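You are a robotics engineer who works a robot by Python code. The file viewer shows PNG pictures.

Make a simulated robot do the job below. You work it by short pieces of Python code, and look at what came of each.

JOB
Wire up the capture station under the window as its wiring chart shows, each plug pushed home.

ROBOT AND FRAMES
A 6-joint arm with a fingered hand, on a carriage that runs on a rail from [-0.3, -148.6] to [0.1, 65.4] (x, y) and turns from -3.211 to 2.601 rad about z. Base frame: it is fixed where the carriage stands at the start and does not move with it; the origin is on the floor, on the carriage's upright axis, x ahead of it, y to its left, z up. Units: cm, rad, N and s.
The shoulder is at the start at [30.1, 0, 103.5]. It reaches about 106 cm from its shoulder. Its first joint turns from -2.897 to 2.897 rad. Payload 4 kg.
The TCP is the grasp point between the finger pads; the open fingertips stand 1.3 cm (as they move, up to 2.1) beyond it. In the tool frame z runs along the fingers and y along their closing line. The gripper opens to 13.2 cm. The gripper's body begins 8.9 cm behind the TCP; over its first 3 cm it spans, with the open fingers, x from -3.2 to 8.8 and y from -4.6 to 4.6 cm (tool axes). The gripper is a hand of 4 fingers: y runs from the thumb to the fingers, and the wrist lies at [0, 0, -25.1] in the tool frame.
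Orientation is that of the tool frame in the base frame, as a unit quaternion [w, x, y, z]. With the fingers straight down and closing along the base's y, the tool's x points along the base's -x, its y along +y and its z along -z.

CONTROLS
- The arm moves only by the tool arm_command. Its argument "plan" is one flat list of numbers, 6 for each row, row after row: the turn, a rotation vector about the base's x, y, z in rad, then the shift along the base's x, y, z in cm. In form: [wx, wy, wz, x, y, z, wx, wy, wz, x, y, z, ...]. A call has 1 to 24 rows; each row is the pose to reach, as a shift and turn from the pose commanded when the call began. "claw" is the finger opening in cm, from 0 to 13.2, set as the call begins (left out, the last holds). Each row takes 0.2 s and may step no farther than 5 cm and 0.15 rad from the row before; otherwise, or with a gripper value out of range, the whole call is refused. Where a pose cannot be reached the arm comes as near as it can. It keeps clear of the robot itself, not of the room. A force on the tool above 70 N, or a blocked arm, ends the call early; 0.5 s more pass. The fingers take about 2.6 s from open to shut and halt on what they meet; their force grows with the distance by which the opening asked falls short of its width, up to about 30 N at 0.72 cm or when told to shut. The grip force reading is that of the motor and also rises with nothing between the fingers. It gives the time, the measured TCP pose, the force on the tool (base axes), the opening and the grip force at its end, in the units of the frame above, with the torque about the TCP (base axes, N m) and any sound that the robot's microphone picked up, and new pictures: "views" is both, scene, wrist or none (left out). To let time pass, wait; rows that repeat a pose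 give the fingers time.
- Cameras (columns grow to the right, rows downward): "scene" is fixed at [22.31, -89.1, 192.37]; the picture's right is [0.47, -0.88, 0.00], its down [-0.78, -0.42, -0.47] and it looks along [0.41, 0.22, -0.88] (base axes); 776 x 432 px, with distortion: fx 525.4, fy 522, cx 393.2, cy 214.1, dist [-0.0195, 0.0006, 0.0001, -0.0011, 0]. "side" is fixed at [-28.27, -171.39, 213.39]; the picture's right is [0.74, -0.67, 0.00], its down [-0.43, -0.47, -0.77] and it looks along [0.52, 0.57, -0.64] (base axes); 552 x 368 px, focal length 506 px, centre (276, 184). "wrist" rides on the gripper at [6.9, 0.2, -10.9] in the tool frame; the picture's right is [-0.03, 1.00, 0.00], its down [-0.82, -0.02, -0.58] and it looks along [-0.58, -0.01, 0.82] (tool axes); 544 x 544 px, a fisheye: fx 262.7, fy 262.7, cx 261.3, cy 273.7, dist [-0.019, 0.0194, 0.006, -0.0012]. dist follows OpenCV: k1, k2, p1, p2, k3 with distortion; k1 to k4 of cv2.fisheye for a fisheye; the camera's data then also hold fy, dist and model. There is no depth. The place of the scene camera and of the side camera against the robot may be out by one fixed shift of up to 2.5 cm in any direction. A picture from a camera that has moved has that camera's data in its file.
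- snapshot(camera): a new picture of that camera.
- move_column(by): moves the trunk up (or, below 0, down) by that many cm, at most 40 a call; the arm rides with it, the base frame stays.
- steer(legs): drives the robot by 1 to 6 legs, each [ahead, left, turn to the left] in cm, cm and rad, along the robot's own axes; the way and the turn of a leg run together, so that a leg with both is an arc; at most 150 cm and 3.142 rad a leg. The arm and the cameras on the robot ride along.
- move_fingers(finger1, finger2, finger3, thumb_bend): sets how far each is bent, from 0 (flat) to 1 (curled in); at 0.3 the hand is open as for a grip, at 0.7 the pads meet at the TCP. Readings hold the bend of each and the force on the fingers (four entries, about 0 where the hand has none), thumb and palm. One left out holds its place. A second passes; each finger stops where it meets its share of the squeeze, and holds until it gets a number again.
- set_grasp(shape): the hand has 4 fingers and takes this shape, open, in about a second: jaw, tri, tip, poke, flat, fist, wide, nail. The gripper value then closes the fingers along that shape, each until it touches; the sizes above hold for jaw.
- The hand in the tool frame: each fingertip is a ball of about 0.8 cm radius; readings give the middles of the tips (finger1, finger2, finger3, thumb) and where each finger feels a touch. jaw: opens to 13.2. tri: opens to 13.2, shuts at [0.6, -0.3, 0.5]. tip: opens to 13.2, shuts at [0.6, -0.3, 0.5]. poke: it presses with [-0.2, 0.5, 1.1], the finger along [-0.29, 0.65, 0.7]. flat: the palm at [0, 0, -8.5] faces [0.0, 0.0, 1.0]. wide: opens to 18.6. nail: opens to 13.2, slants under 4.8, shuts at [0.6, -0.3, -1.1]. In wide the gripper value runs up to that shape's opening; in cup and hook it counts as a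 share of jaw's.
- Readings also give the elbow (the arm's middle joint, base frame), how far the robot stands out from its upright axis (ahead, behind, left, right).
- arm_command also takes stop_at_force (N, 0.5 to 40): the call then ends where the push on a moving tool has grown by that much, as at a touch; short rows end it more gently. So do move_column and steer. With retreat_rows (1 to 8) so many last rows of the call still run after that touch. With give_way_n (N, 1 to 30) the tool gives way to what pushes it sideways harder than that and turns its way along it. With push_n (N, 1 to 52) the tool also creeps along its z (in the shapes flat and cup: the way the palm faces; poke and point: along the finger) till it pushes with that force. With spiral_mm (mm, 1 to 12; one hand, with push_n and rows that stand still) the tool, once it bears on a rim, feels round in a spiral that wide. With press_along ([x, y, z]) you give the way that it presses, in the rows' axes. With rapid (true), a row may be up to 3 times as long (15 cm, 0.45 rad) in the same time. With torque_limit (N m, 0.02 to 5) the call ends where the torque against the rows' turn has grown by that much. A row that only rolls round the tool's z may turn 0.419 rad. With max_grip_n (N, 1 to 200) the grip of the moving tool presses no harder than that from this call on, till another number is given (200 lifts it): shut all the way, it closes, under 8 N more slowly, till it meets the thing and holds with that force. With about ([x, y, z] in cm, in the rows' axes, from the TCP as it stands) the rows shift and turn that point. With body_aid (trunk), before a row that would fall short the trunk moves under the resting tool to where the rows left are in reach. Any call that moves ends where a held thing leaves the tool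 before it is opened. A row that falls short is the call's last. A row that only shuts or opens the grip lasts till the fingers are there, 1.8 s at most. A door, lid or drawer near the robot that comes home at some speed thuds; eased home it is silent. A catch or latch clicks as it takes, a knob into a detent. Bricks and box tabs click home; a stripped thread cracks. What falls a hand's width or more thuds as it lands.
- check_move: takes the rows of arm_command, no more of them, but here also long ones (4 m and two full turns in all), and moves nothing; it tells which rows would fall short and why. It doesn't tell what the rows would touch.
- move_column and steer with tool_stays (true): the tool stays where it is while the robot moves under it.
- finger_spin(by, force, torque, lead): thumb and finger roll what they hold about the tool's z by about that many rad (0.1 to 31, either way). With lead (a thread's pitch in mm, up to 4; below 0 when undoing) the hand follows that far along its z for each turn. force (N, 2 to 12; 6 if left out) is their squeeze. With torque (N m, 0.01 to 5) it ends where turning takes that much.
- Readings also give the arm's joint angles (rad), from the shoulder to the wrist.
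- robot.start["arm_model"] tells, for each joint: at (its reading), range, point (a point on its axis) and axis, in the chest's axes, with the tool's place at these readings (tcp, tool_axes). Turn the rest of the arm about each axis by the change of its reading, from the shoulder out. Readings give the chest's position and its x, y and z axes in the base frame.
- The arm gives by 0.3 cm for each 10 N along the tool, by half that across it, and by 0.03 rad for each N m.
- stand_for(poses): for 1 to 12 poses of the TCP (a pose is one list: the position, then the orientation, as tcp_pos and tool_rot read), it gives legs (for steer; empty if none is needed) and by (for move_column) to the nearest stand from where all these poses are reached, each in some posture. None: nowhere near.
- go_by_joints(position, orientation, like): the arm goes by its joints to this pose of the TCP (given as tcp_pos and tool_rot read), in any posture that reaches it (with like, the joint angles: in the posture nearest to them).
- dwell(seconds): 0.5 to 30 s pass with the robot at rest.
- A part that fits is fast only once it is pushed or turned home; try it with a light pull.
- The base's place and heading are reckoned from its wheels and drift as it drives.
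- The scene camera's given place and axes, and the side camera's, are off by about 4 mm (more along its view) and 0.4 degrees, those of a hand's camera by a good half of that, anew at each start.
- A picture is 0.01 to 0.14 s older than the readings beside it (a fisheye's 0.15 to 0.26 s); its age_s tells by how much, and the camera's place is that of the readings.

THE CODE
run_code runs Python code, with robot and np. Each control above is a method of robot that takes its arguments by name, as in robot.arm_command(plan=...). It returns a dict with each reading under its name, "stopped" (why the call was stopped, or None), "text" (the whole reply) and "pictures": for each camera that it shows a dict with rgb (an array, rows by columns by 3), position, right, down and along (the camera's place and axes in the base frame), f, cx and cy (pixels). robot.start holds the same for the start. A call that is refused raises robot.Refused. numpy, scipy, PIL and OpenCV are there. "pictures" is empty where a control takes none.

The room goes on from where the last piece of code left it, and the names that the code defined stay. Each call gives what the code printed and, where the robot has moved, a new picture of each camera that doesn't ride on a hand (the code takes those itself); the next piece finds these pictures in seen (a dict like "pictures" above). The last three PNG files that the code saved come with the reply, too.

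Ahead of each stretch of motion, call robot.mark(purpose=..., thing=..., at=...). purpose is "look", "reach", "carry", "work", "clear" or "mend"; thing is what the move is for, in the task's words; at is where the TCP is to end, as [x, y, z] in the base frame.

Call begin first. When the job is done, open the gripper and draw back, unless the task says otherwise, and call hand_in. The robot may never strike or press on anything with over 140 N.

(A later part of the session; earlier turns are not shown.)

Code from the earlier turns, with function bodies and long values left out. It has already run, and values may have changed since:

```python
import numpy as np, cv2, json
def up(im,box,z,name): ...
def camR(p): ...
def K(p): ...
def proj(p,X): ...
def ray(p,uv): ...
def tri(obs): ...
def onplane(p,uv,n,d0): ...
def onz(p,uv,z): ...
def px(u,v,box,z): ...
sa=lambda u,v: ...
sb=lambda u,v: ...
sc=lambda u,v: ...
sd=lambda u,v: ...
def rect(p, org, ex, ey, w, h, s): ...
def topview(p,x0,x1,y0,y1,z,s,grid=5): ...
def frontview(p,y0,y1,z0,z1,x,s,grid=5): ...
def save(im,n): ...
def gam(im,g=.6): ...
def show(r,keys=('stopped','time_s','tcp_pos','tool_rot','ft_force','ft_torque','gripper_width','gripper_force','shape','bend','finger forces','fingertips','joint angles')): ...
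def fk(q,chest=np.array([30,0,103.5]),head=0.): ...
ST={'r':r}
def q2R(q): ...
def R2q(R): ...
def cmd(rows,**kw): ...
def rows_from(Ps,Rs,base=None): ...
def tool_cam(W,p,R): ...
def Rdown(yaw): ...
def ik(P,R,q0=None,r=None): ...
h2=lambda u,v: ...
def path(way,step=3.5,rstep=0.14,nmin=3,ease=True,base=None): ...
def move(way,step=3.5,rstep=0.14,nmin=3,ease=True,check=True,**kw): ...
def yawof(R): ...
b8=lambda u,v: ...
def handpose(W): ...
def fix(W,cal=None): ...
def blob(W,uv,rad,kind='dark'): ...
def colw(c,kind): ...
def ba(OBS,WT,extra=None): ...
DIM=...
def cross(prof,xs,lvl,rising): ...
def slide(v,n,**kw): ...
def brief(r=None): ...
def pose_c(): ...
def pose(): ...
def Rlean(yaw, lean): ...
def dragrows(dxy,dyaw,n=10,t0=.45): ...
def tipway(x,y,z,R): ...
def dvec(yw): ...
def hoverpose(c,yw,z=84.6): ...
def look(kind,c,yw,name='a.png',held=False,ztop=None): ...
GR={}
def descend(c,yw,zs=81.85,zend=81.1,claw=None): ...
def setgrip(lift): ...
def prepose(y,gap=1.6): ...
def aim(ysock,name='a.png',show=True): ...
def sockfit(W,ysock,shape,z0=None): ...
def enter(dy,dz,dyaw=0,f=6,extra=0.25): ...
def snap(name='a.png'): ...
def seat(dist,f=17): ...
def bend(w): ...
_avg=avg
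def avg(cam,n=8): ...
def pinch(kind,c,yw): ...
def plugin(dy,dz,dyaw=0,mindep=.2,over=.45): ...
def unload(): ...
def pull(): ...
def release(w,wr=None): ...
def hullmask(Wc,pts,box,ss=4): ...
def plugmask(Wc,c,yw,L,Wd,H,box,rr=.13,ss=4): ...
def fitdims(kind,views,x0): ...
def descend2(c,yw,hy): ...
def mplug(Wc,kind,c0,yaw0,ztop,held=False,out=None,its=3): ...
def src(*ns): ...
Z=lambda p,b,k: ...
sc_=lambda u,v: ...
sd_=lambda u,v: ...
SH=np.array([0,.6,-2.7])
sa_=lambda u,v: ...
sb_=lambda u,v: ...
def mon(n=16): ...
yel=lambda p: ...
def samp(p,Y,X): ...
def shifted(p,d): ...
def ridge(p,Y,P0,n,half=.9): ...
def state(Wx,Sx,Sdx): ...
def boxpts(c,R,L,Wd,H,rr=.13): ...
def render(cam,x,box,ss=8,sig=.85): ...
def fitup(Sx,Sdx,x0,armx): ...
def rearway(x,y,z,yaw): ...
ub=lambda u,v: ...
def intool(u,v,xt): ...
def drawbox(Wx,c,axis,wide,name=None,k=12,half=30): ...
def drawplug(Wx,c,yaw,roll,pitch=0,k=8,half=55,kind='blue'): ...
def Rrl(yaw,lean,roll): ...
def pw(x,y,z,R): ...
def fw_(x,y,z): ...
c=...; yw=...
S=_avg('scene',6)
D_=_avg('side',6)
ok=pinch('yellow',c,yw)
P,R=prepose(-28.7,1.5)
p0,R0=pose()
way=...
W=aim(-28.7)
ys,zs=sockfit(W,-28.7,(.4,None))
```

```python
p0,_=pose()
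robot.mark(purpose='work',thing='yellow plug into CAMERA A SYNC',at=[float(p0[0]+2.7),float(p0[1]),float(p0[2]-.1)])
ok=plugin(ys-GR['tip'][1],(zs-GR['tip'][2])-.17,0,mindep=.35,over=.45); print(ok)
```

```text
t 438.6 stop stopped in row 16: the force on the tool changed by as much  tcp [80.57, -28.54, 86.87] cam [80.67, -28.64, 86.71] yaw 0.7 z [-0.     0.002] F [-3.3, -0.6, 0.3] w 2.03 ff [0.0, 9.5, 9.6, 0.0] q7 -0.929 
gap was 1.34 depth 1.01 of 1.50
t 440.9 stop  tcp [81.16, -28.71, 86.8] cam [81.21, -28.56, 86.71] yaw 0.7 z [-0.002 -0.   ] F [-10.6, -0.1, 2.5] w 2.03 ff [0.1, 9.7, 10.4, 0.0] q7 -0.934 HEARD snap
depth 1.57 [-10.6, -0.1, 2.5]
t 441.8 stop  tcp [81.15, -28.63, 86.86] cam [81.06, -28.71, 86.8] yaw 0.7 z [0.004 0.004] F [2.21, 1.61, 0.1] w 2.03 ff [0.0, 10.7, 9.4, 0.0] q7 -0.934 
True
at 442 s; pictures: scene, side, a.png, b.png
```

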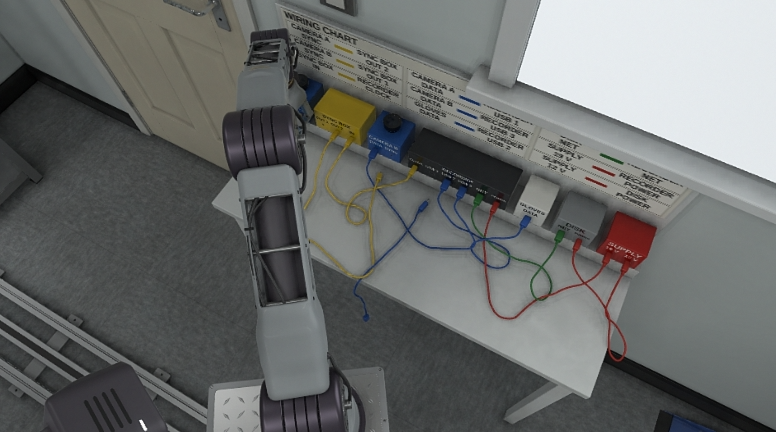

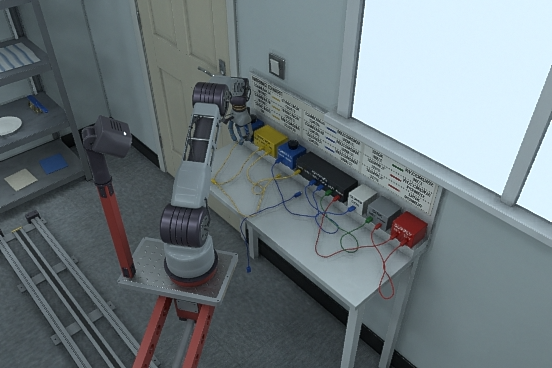

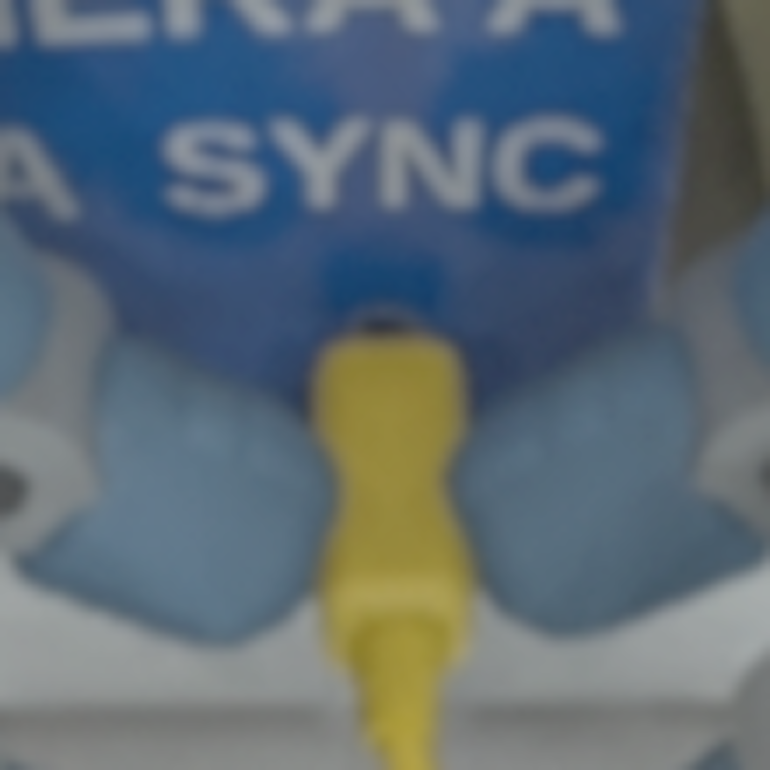

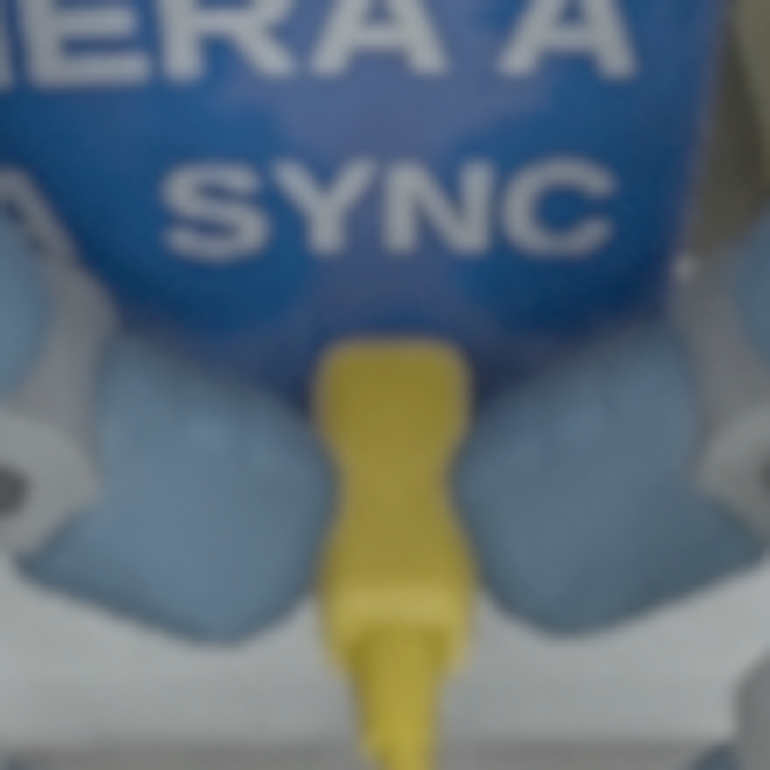

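```python
p0,R0=pose()
robot.mark(purpose='clear',thing='yellow plug in CAMERA A SYNC',at=[float(p0[0]-3.2),float(p0[1]),float(p0[2]+3.8)])
release(1.95)
cB=np.array([78.3,-66.8,81.6]); yB=np.radians(-9); BACK=2.0
P,R=hoverpose(cB,yB,85.2)
robot.mark(purpose='mend',thing='blue cable that hangs over the table edge: reach its upper plug',at=[float(v) for v in P])
way=[(p0+[-.3,0,2],R0),(p0+[-3.2,-.8,3.8],R0),(np.array([75.5,-40,92]),Rdown(np.radians(-2))),(np.array([74.8,-60,91]),Rdown(np.radians(-7))),(P+[-.8,.4,2.2],R),(P,R)]
move(way,step=3.6,rstep=.12,claw=2.2); brief()
ST['r']=robot.dwell(seconds=0.5)
W=avg('wrist',6); save(cv2.resize(gam(W['rgb'],.7)[::-1,::-1],None,fx=1.7,fy=1.7,interpolation=cv2.INTER_CUBIC),'a.png')
print(DIM); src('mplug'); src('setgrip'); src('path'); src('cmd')
save(drawplug(W,[78.3,-66.8,80.8],yB,np.pi/2),'b.png')
```

```text
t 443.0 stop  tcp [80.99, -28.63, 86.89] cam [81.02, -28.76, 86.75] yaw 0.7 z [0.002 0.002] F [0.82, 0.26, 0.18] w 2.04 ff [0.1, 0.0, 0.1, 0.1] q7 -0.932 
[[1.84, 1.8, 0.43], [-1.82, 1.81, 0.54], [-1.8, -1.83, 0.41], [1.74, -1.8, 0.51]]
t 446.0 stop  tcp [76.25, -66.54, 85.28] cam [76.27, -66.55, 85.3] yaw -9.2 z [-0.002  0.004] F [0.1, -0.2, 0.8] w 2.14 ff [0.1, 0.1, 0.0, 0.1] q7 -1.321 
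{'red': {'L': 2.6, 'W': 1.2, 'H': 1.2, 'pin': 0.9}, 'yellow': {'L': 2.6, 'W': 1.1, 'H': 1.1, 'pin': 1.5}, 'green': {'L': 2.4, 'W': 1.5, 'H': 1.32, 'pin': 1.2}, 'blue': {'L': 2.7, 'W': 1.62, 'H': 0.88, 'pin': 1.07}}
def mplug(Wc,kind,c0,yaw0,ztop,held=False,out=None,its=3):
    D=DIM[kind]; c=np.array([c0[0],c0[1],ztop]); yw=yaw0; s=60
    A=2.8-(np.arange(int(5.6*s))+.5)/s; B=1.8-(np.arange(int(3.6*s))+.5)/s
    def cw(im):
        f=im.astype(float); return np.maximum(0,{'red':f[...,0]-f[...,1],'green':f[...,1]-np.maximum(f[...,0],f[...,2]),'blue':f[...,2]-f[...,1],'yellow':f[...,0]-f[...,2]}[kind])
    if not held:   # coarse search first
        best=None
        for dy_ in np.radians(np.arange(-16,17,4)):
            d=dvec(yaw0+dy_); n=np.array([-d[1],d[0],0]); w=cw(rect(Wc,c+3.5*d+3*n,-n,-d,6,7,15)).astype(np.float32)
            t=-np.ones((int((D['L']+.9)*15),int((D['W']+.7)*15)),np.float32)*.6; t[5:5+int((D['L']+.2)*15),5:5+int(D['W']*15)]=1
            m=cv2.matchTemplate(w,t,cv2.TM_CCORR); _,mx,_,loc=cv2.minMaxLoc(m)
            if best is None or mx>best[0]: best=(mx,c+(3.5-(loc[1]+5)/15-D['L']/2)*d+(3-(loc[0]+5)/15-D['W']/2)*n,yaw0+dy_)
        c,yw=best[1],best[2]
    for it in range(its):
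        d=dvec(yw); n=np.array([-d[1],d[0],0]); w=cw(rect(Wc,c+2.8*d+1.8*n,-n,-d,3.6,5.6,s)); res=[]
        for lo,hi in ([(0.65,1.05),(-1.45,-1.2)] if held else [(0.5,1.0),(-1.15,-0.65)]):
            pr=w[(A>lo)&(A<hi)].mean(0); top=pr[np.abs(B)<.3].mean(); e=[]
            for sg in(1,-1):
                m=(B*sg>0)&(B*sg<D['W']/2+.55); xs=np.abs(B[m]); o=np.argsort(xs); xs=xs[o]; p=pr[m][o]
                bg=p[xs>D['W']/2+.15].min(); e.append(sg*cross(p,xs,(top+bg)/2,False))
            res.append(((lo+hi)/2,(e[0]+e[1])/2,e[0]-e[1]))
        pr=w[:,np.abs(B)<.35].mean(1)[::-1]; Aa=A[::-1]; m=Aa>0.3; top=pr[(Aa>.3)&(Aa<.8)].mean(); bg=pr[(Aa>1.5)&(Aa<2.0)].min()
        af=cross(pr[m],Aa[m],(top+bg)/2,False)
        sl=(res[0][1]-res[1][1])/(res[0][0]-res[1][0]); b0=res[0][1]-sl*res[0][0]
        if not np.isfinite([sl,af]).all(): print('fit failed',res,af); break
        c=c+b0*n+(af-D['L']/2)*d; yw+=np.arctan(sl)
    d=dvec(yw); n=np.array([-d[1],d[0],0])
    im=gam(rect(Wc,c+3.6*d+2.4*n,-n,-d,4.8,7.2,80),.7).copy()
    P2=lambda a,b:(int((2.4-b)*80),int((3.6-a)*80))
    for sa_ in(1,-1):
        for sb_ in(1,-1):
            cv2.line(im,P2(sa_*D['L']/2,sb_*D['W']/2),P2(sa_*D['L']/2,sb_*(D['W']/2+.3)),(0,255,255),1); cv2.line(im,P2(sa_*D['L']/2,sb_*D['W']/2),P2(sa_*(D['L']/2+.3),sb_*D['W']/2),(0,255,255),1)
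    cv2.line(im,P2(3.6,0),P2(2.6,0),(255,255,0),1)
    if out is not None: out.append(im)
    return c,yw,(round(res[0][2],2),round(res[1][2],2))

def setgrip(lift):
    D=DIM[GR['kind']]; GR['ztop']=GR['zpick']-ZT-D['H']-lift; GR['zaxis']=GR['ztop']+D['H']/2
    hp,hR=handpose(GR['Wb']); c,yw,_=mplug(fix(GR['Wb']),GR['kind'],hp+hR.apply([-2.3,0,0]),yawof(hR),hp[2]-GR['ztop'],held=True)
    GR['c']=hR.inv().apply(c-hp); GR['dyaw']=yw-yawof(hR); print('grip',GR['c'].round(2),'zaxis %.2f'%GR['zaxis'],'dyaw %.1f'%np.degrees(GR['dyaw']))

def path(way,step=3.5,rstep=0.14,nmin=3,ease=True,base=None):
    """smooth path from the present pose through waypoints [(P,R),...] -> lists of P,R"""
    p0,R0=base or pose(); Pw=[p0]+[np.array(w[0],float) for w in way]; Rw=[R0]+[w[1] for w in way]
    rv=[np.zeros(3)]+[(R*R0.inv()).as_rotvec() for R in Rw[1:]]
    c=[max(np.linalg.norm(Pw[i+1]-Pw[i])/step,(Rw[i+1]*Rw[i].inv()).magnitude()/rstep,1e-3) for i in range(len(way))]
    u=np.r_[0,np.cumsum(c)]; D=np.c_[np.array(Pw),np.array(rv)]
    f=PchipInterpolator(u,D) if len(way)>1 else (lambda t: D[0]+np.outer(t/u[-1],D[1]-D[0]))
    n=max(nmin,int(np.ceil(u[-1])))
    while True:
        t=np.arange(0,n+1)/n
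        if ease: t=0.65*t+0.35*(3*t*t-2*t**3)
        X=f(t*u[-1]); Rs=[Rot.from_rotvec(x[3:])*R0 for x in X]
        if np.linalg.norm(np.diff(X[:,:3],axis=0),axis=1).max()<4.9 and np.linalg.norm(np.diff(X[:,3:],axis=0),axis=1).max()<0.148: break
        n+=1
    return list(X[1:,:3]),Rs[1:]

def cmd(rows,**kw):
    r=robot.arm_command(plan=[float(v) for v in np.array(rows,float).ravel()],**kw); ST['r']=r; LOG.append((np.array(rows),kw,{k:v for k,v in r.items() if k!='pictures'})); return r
at 446 s; pictures: scene, side, a.png, b.png
```

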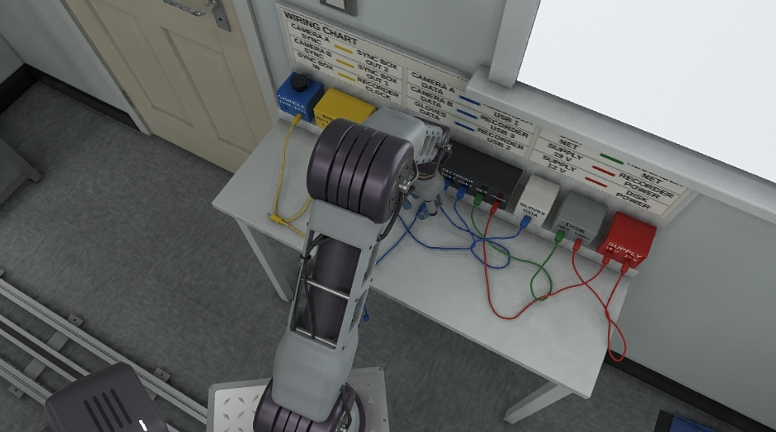

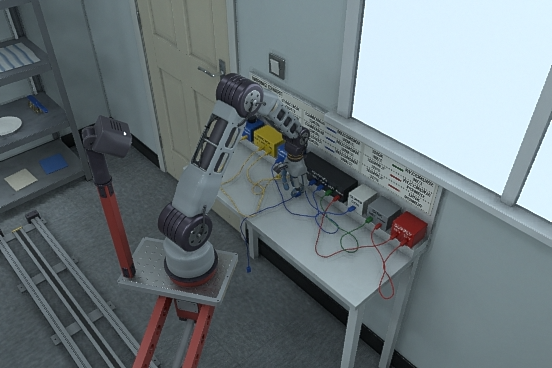

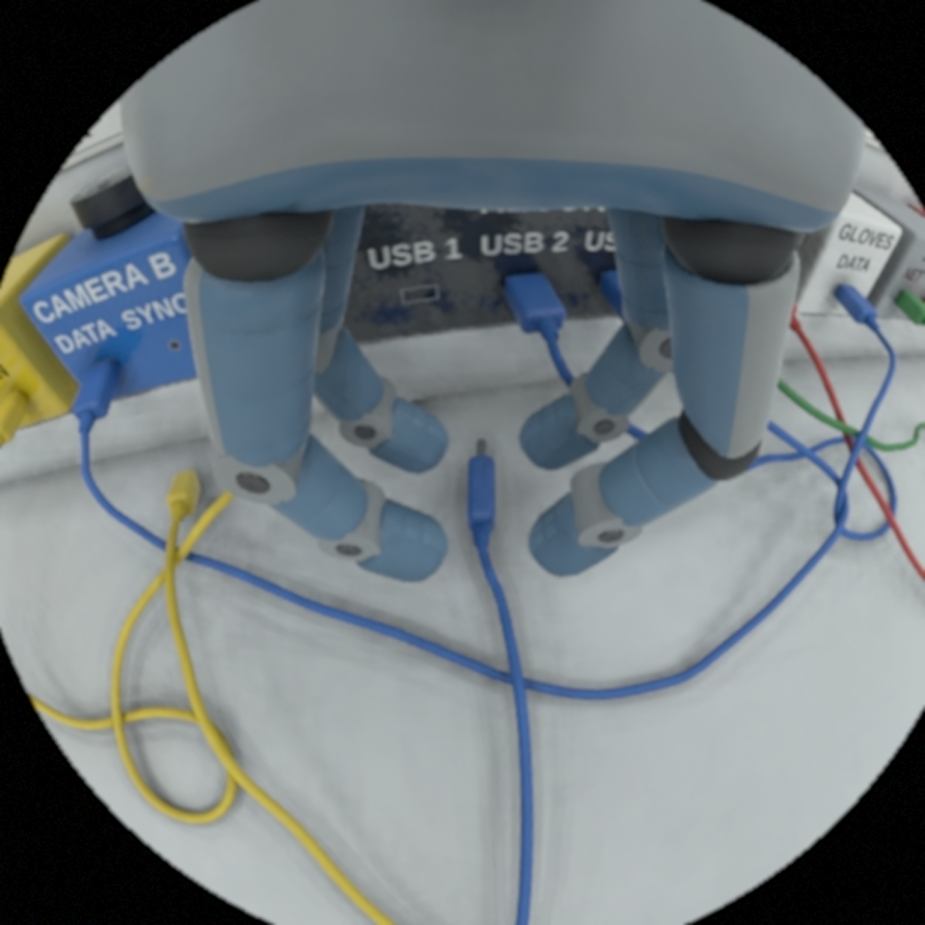

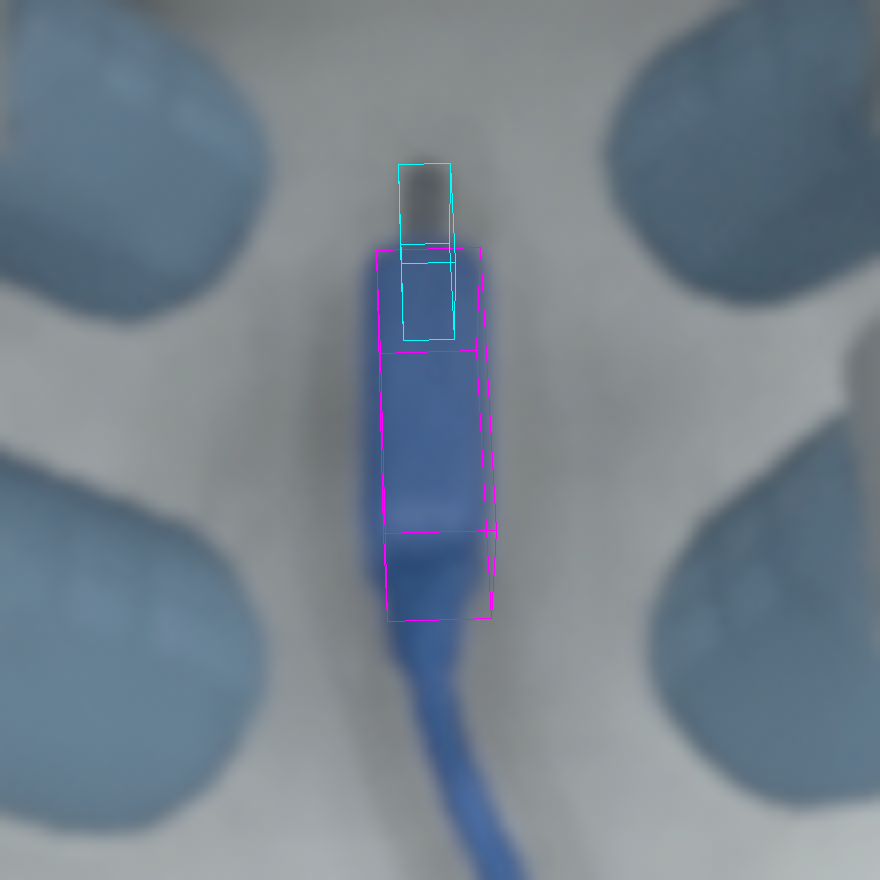

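```python
DIM['blueS']=dict(L=2.7,W=.95,H=1.62,pin=1.07)
cB=np.array([78.3,-66.73,81.6]); yB=np.radians(-10.5); BACK=1.9
P,R=hoverpose(cB,yB,81.5); p0,R0=pose()
robot.mark(purpose='mend',thing='pinch the upper plug of the hanging blue cable',at=[float(v) for v in P])
Ps,Rs=path([(P+[0,0,1.5],R),(P+[0,0,.45],R)],step=.5,rstep=.06,ease=False)
for z in (.3,.15,0): Ps.append(P+[0,0,z]); Rs.append(R)
r=cmd(rows_from(Ps,Rs),stop_at_force=3.0); brief(); print(r.get('touch'))
W=avg('wrist',5); save(cv2.resize(gam(W['rgb'],.7)[::-1,::-1],None,fx=1.7,fy=1.7,interpolation=cv2.INTER_CUBIC),'a.png')
if pose()[0][2]<81.8:
    r=robot.move_fingers(finger2=0.85,finger3=0.85); ST['r']=r; brief(); print(r['fingertips'],r.get('touch'))
    W=avg('wrist',5); save(drawplug(W,[78.3,-66.73,80.8],yB,np.pi/2),'b.png')
```

```text
t 448.8 stop  tcp [76.39, -66.24, 81.43] cam [76.41, -66.33, 81.44] yaw -10.3 z [-0.002 -0.002] F [0.4, -0.2, 0.2] w 2.14 ff [0.0, 0.0, 0.0, 0.1] q7 -1.285 
None
t 449.7 stop  tcp [76.38, -66.25, 81.44] cam [76.39, -66.34, 81.45] yaw -10.3 z [-0.002 -0.002] F [-0.16, -0.09, 0.04] w 2.26 ff [0.0, 9.6, 9.6, 0.0] q7 -1.285 
[[1.73, 1.98, 0.53], [-1.79, 1.09, 0.31], [-1.79, -0.97, 0.3], [1.74, -1.92, 0.48]] [None, [-1.8, 0.54, 0.25], [-1.79, -0.46, 0.3], None]
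at 450 s; pictures: scene, side, a.png, b.png
```

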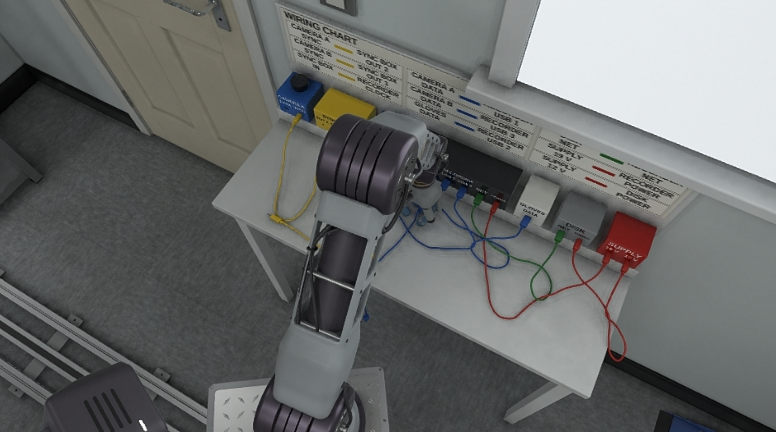

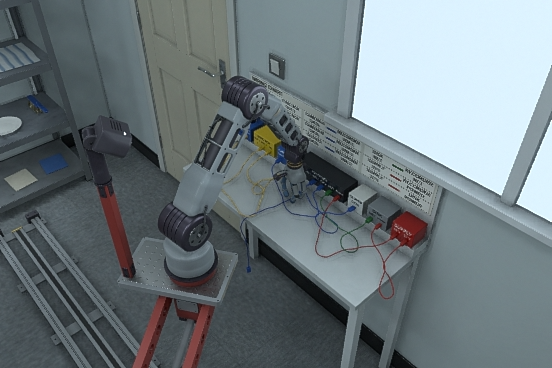

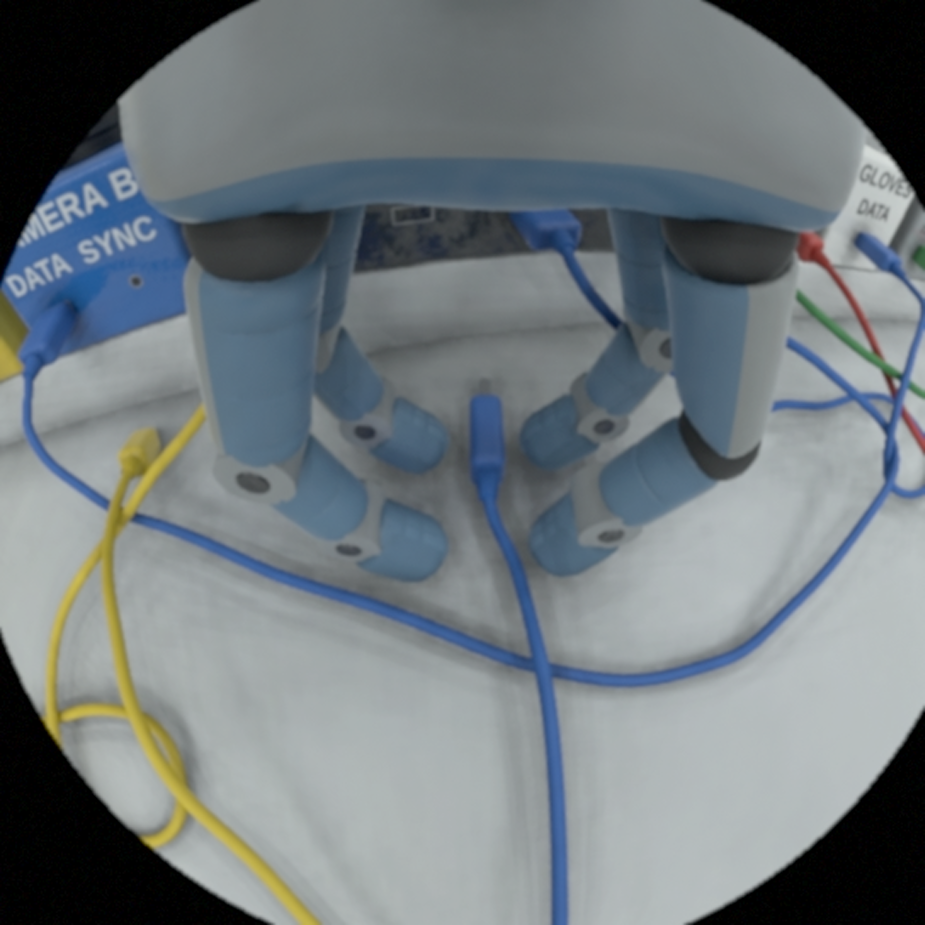

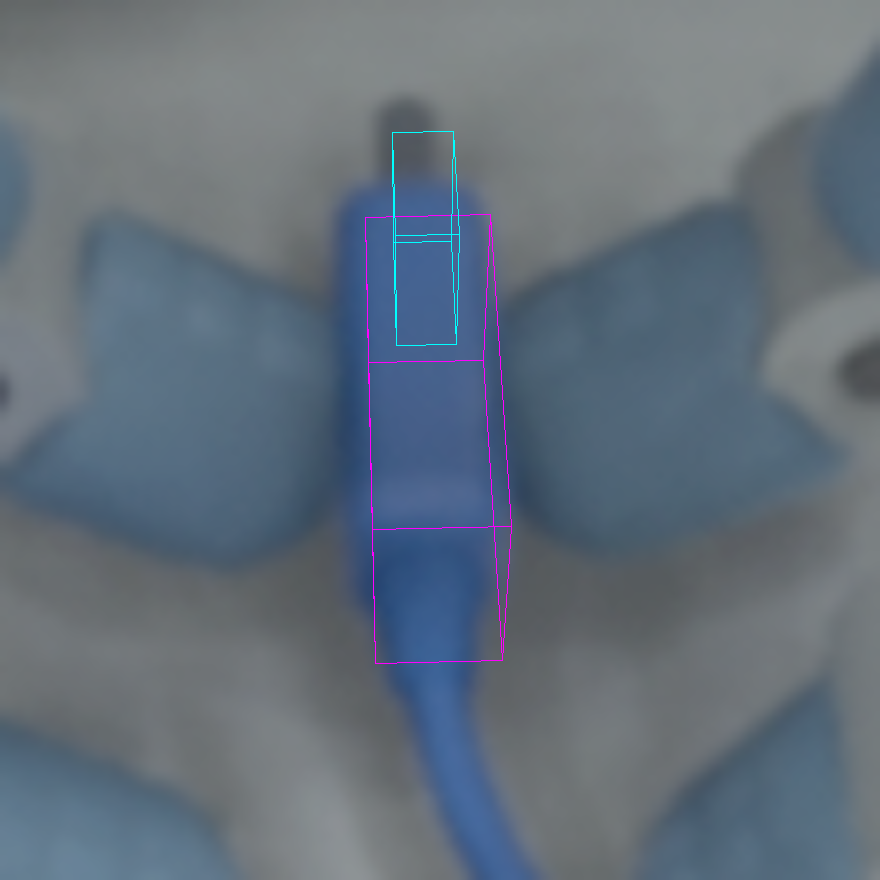

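```python
p0,R0=pose()
def chk(way,step=4,rstep=.14):
    Ps,Rs=path(way,step*3,rstep*3) if False else ([w[0] for w in way],[w[1] for w in way])
    rows=rows_from(Ps,Rs); print(robot.check_move(plan=np.array(rows).ravel().tolist())['text'][:600])
for L in (25,40):
    way=[pw(77.3,-66.4,88,Rrl(-10,3,0)),pw(72,-65.2,99,Rrl(-8,L*.5,0)),pw(65,-63.5,110,Rrl(-5,L*.85,0)),pw(60,-62.5,120,Rrl(0,L,0)),pw(58,-62,132,Rrl(0,L+5,0)),pw(58,-62,143,Rrl(0,L+10,0)),pw(65,-77,143,Rrl(0,L+10,0)),pw(65.5,-74,132,Rrl(0,L,0)),pw(66,-55,118,Rrl(5,L*.7,10)),pw(67,-38,100,Rrl(15,L*.3,25)),pw(68,-29,83,Rrl(25,0,42))]
    chk(way)
print(ST['r']['text'])
```

```text
would fall short: row 7, 8, 9 (row 7: the arm would meet the robot's body; short by 10.1 cm and 0.0 rad; another posture of the arm reaches the last pose; with body_aid the robot looks for a place from which the rows are in reach)
fingertips at the last pose, as now bent (base frame): [[64.2, -29.4, 81.6], [67.7, -28.4, 82.3], [68.3, -29.8, 83.7], [65.4, -32.0, 84.1]]
would fall short: row 7, 8, 9 (row 7: the arm would meet the robot's body; short by 7.3 cm and 0.0 rad; another posture of the arm reaches the last pose; with body_aid the robot looks for a place from which the rows are in reach)
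fingertips at the last pose, as now bent (base frame): [[64.2, -29.4, 81.6], [67.7, -28.4, 82.3], [68.3, -29.8, 83.7], [65.4, -32.0, 84.1]]
time_s: 449.7
tcp_pos: [76.38, -66.25, 81.44]
tool_rot: [-0.001, 0.09, 0.996, -0.001]
ft_force: [0.5, -0.3, -0.2]
mean force: [-0.16, -0.09, 0.04]
ft_torque: [0.0, -0.02, 0.01]
gripper_width: 2.26
gripper_force: 9.5
shape: fingers
bend: [0.63, 0.69, 0.7, 0.64]
finger forces: [0.0, 9.6, 9.6, 0.0, 0.1, 0.0]
fingertips: [[1.73, 1.98, 0.53], [-1.79, 1.09, 0.31], [-1.79, -0.97, 0.3], [1.74, -1.92, 0.48]]
touch: [-, [-1.8, 0.54, 0.25], [-1.79, -0.46, 0.3], -]
joint angles: [0.497, 0.616, 0.0, 1.939, -0.003, 0.585, -1.285]
elbow: [52.73, -68.8, 135.87]
trunk travel left (down, up): [-35.0, 27.8]
robot x, y, heading: [-0.26, -88.69, 0.601]
stands out: [110.7, 57.7, 153.3, 75.9]
chest position: [24.69, -71.45, 103.46]
chest axes: [[0.826, 0.5637, 0.0], [-0.5637, 0.826, 0.0], [0.0, 0.0, 1.0]]
at 450 s; pictures: scene, side
```

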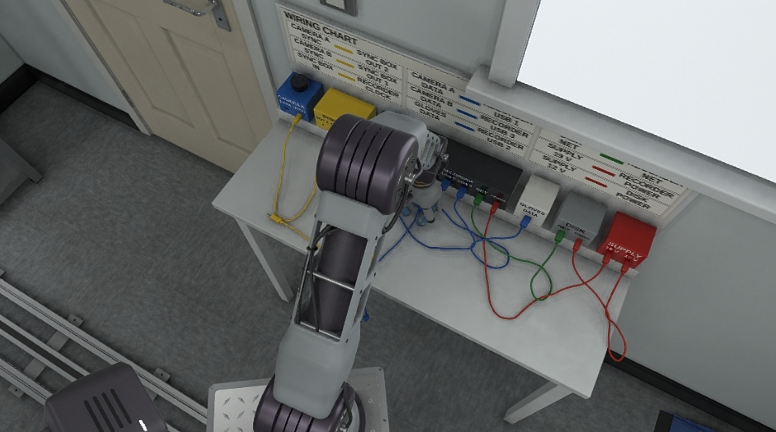

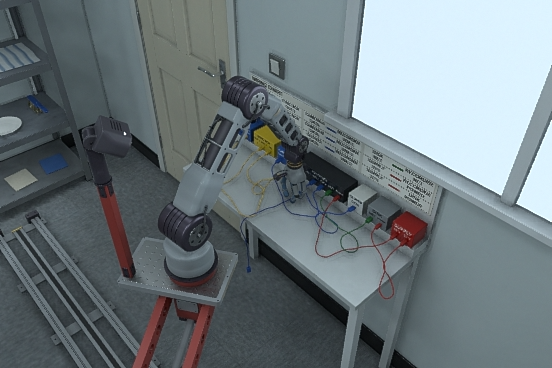

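```python
def okp(way):
    rows=rows_from([w[0] for w in way],[w[1] for w in way]); t=robot.check_move(plan=np.array(rows).ravel().tolist())['text']
    return 'every row is in reach' in t, t.split('\n')[0][:140]
base=[pw(72,-65.2,99,Rrl(-8,15,0)),pw(60,-62.5,120,Rrl(0,35,0)),pw(58,-62,141,Rrl(0,45,0))]
for L in (10,35,60):
  for x,y,z in [(65,-70,141),(68,-70,141),(68,-74,141),(70,-76,141),(72,-76,141),(66,-66,141)]:
    print(L,x,y,z,okp(base+[pw(x,y,z,Rrl(0,L,0))]))
```

```text
10 65 -70 141 (True, 'every row is in reach')
10 68 -70 141 (True, 'every row is in reach')
10 68 -74 141 (True, 'every row is in reach')
10 70 -76 141 (False, "would fall short: row 4 (row 4: the arm would meet the robot's body; short by 11.4 cm and 0.384 rad; another posture of the arm reaches the ")
10 72 -76 141 (True, 'every row is in reach')
10 66 -66 141 (True, 'every row is in reach')
35 65 -70 141 (False, "would fall short: row 4 (row 4: the arm would meet the robot's body; short by 3.0 cm and 0.052 rad; the last pose is in reach with the trunk")
35 68 -70 141 (False, "would fall short: row 4 (row 4: the arm would meet the robot's body; short by 4.4 cm and 0.07 rad; another posture of the arm reaches the la")
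35 68 -74 141 (False, "would fall short: row 4 (row 4: the arm would meet the robot's body; short by 7.6 cm and 0.087 rad; the last pose is in reach with the trunk")
35 70 -76 141 (False, "would fall short: row 4 (row 4: the arm would meet the robot's body; short by 10.3 cm and 0.105 rad; another posture of the arm reaches the ")
35 72 -76 141 (False, "would fall short: row 4 (row 4: the arm would meet the robot's body; short by 11.5 cm and 0.105 rad; another posture of the arm reaches the ")
35 66 -66 141 (True, 'every row is in reach')
60 65 -70 141 (True, 'every row is in reach')
60 68 -70 141 (False, "would fall short: row 4 (row 4: the arm would meet the robot's body; short by 0.7 cm and 0.017 rad; the last pose is in reach with the trunk")
60 68 -74 141 (False, "would fall short: row 4 (row 4: the arm would meet the robot's body; short by 4.8 cm and 0.087 rad; the last pose is in reach with the trunk")
60 70 -76 141 (False, "would fall short: row 4 (row 4: the arm would meet the robot's body; short by 8.0 cm and 0.122 rad; the last pose is in reach with the trunk")
60 72 -76 141 (False, "would fall short: row 4 (row 4: the arm would meet the robot's body; short by 9.2 cm and 0.122 rad; the last pose is in reach with the trunk")
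60 66 -66 141 (True, 'every row is in reach')
at 450 s; pictures: scene, side
```

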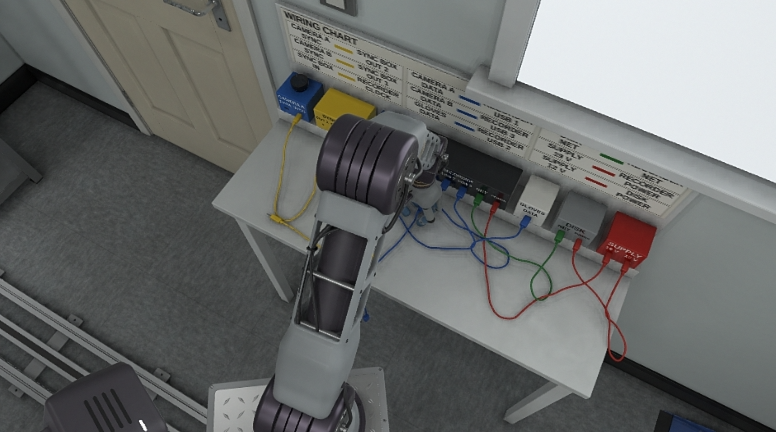

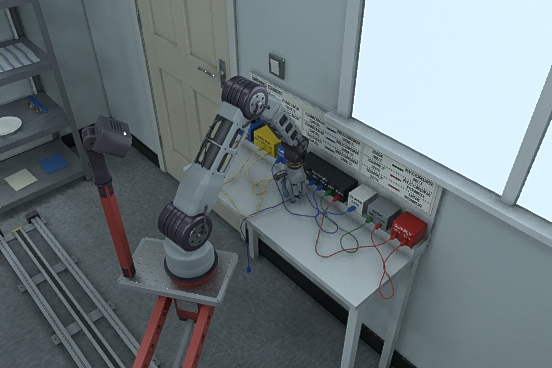

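```python
for L in (0,10):
    way=[pw(77.5,-66.4,88,Rrl(-10,0,0)),pw(73.5,-65.2,99,Rrl(-8,L*.5,0)),pw(68,-63.5,110,Rrl(-5,L*.85,0)),pw(65,-62.5,120,Rrl(0,L,0)),pw(64,-62,132,Rrl(0,L,0)),pw(64,-62,143,Rrl(0,L,0)),pw(68,-69,143,Rrl(0,L,0)),pw(72,-76,143,Rrl(0,L,0)),pw(72,-76,135,Rrl(0,L,0)),pw(72,-70,128,Rrl(0,L,0)),pw(72,-55,113,Rrl(5,L*.7,10)),pw(72,-40,98,Rrl(15,L*.3,25)),pw(72,-29,83,Rrl(25,0,42))]
    print(L,okp(way))
```

```text
0 (False, 'would fall short: row 6, 7, 8, 9 (row 6: joint 5 at its end (1 is at the shoulder); short by 3.2 cm and 0.0 rad; another posture of the arm ')
10 (True, 'every row is in reach')
at 450 s; pictures: scene, side
```

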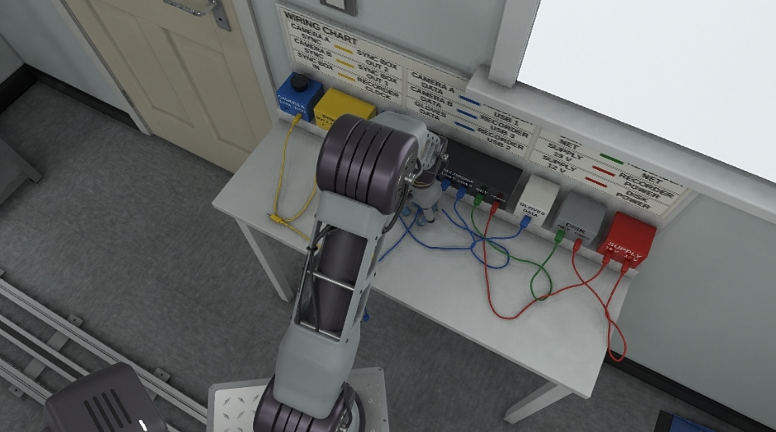

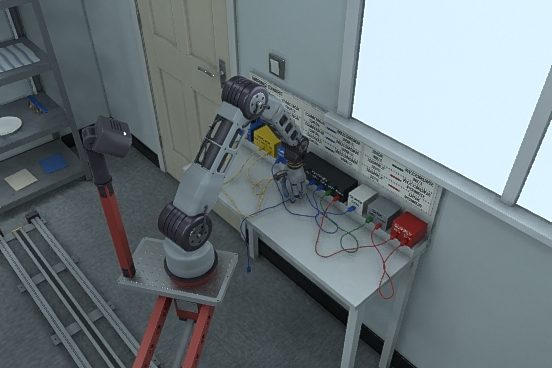

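```python
L=10
way=[pw(77.7,-66.5,86,Rrl(-10,0,0)),pw(73.5,-65.2,98,Rrl(-8,L*.5,0)),pw(67.5,-63.5,110,Rrl(-5,L*.85,0)),pw(63.5,-62.5,122,Rrl(0,L,0))]
robot.mark(purpose='mend',thing='lift the hanging blue cable back over the table',at=[float(v) for v in way[-1][0]])
move(way,step=2.1,rstep=.1); brief()
ST['r']=robot.dwell(seconds=0.5)
W=avg('wrist',6); D_=_avg('side',6); S=_avg('scene',6)
save(cv2.resize(gam(W['rgb'],.7)[::-1,::-1],None,fx=1.7,fy=1.7,interpolation=cv2.INTER_CUBIC),'a.png')
save(Z(D_,(170,60,340,290),5),'b.png'); save(Z(S,(210,100,480,340),4),'c.png')
```

```text
t 454.4 stop  tcp [61.68, -62.61, 121.96] cam [61.64, -62.63, 121.88] yaw -0.3 z [ 0.169 -0.008] F [0.0, -0.1, 0.3] w 2.26 ff [0.0, 9.6, 9.6, 0.1] q7 -1.283
at 455 s; pictures: scene, side, a.png, b.png, c.png
```

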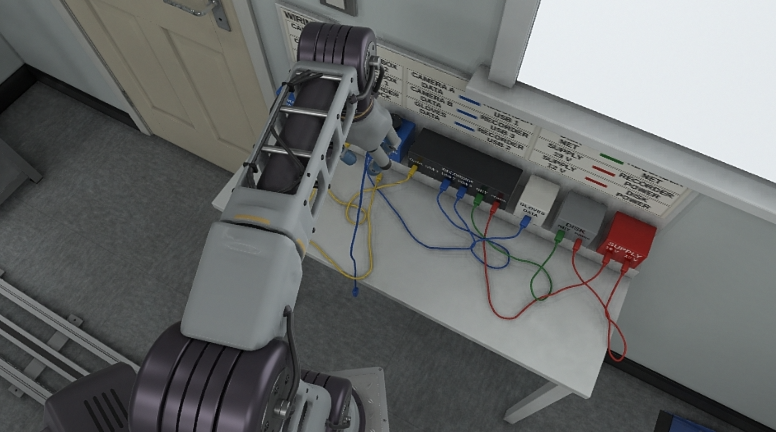

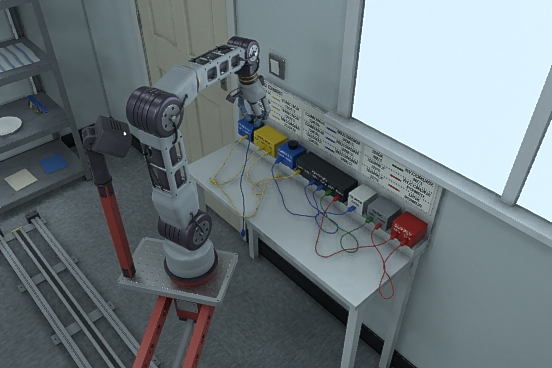

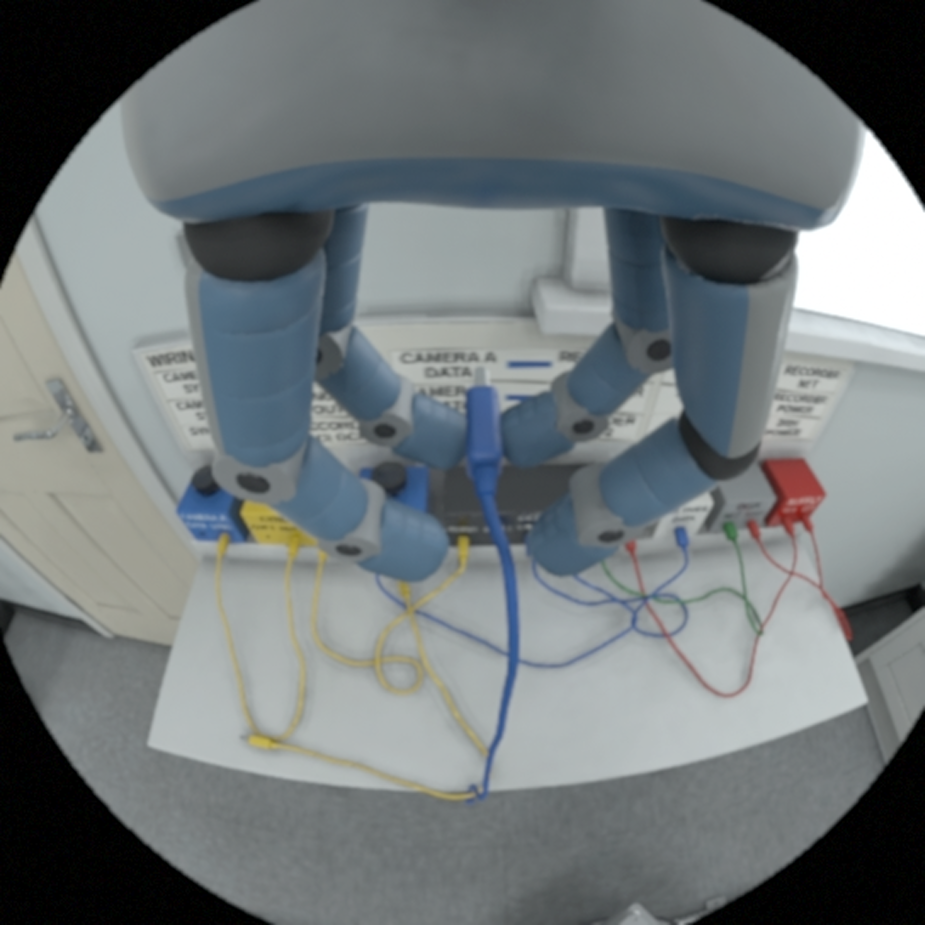

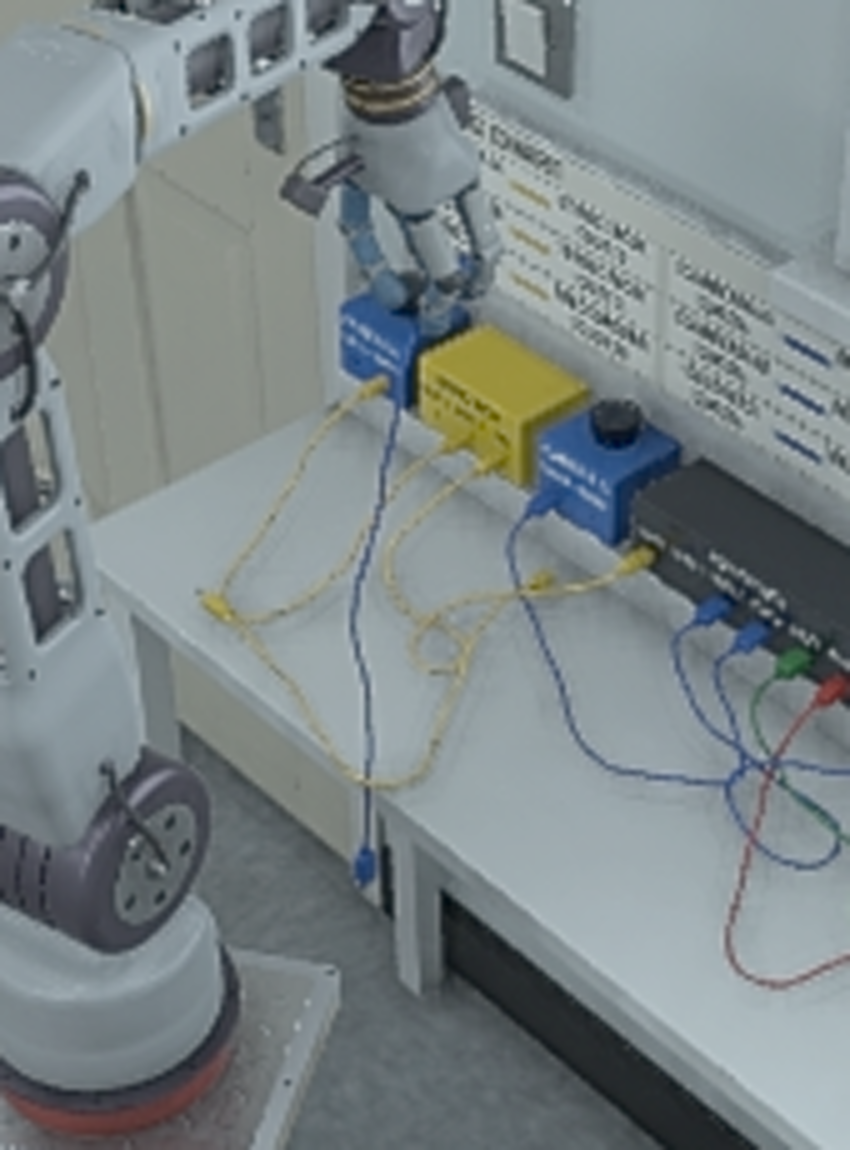

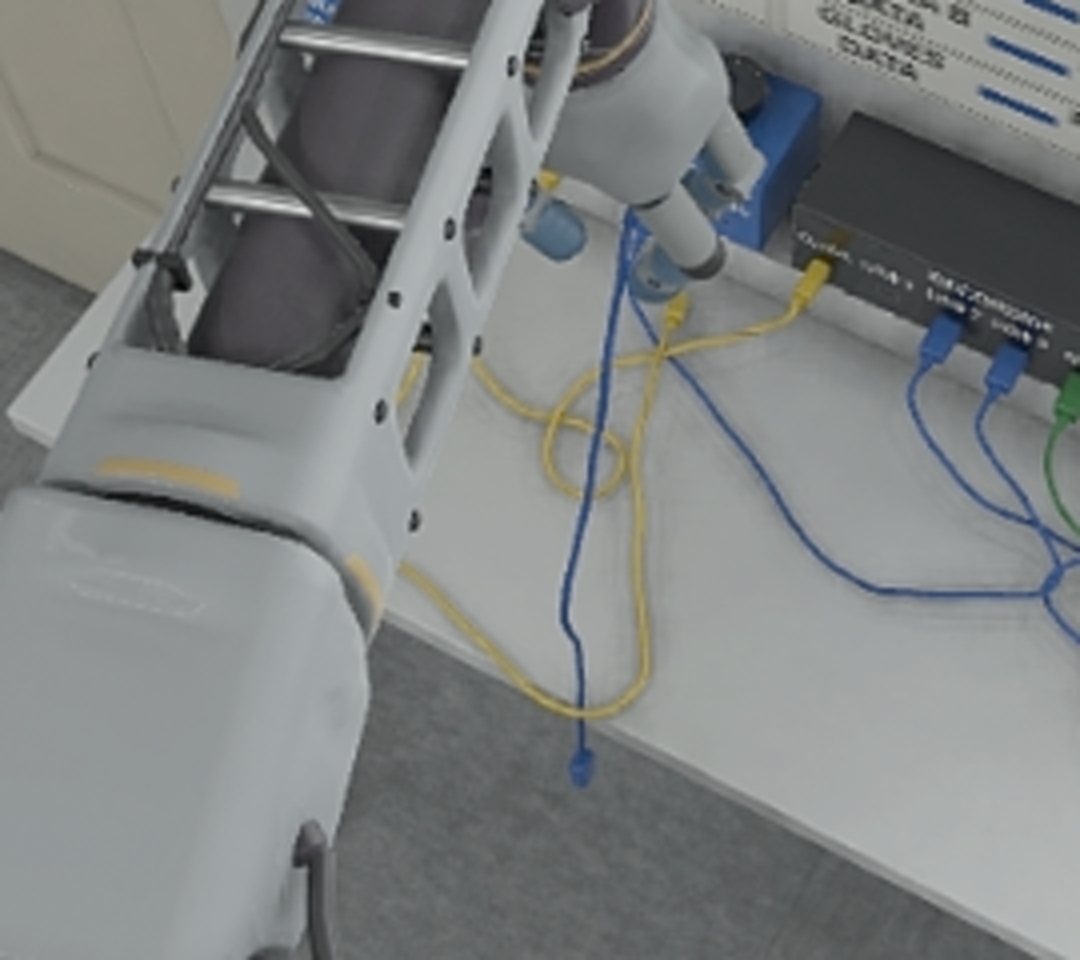

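```python
print(tri([(shifted(D_,SH),(243-.4,233-.4)),(shifted(S,SH),(355.2-.4,291.7-.4))]))
way=[pw(63.5,-62.3,130,Rrl(0,L,0)),pw(63.5,-62.0,137,Rrl(0,L+1,0))]
move(way,step=1.1,rstep=.1); brief()
ST['r']=robot.dwell(seconds=0.5)
W=avg('wrist',6); D_=_avg('side',6); S=_avg('scene',6)
save(cv2.resize(gam(W['rgb'],.7)[::-1,::-1],None,fx=1.7,fy=1.7,interpolation=cv2.INTER_CUBIC),'a.png')
save(Z(D_,(170,60,340,290),5),'b.png'); save(Z(S,(210,100,480,340),4),'c.png')
```

```text
(array([ 54.65040258, -60.85521234,  71.63688834]), [0.03, 0.03])
t 458.3 stop  tcp [61.68, -61.86, 136.92] cam [61.78, -61.95, 136.69] yaw -0.5 z [0.191 0.001] F [0.1, 0.2, -0.7] w 2.26 ff [0.0, 9.8, 9.7, 0.0] q7 -1.29
at 460 s; pictures: scene, side, a.png, b.png, c.png
```

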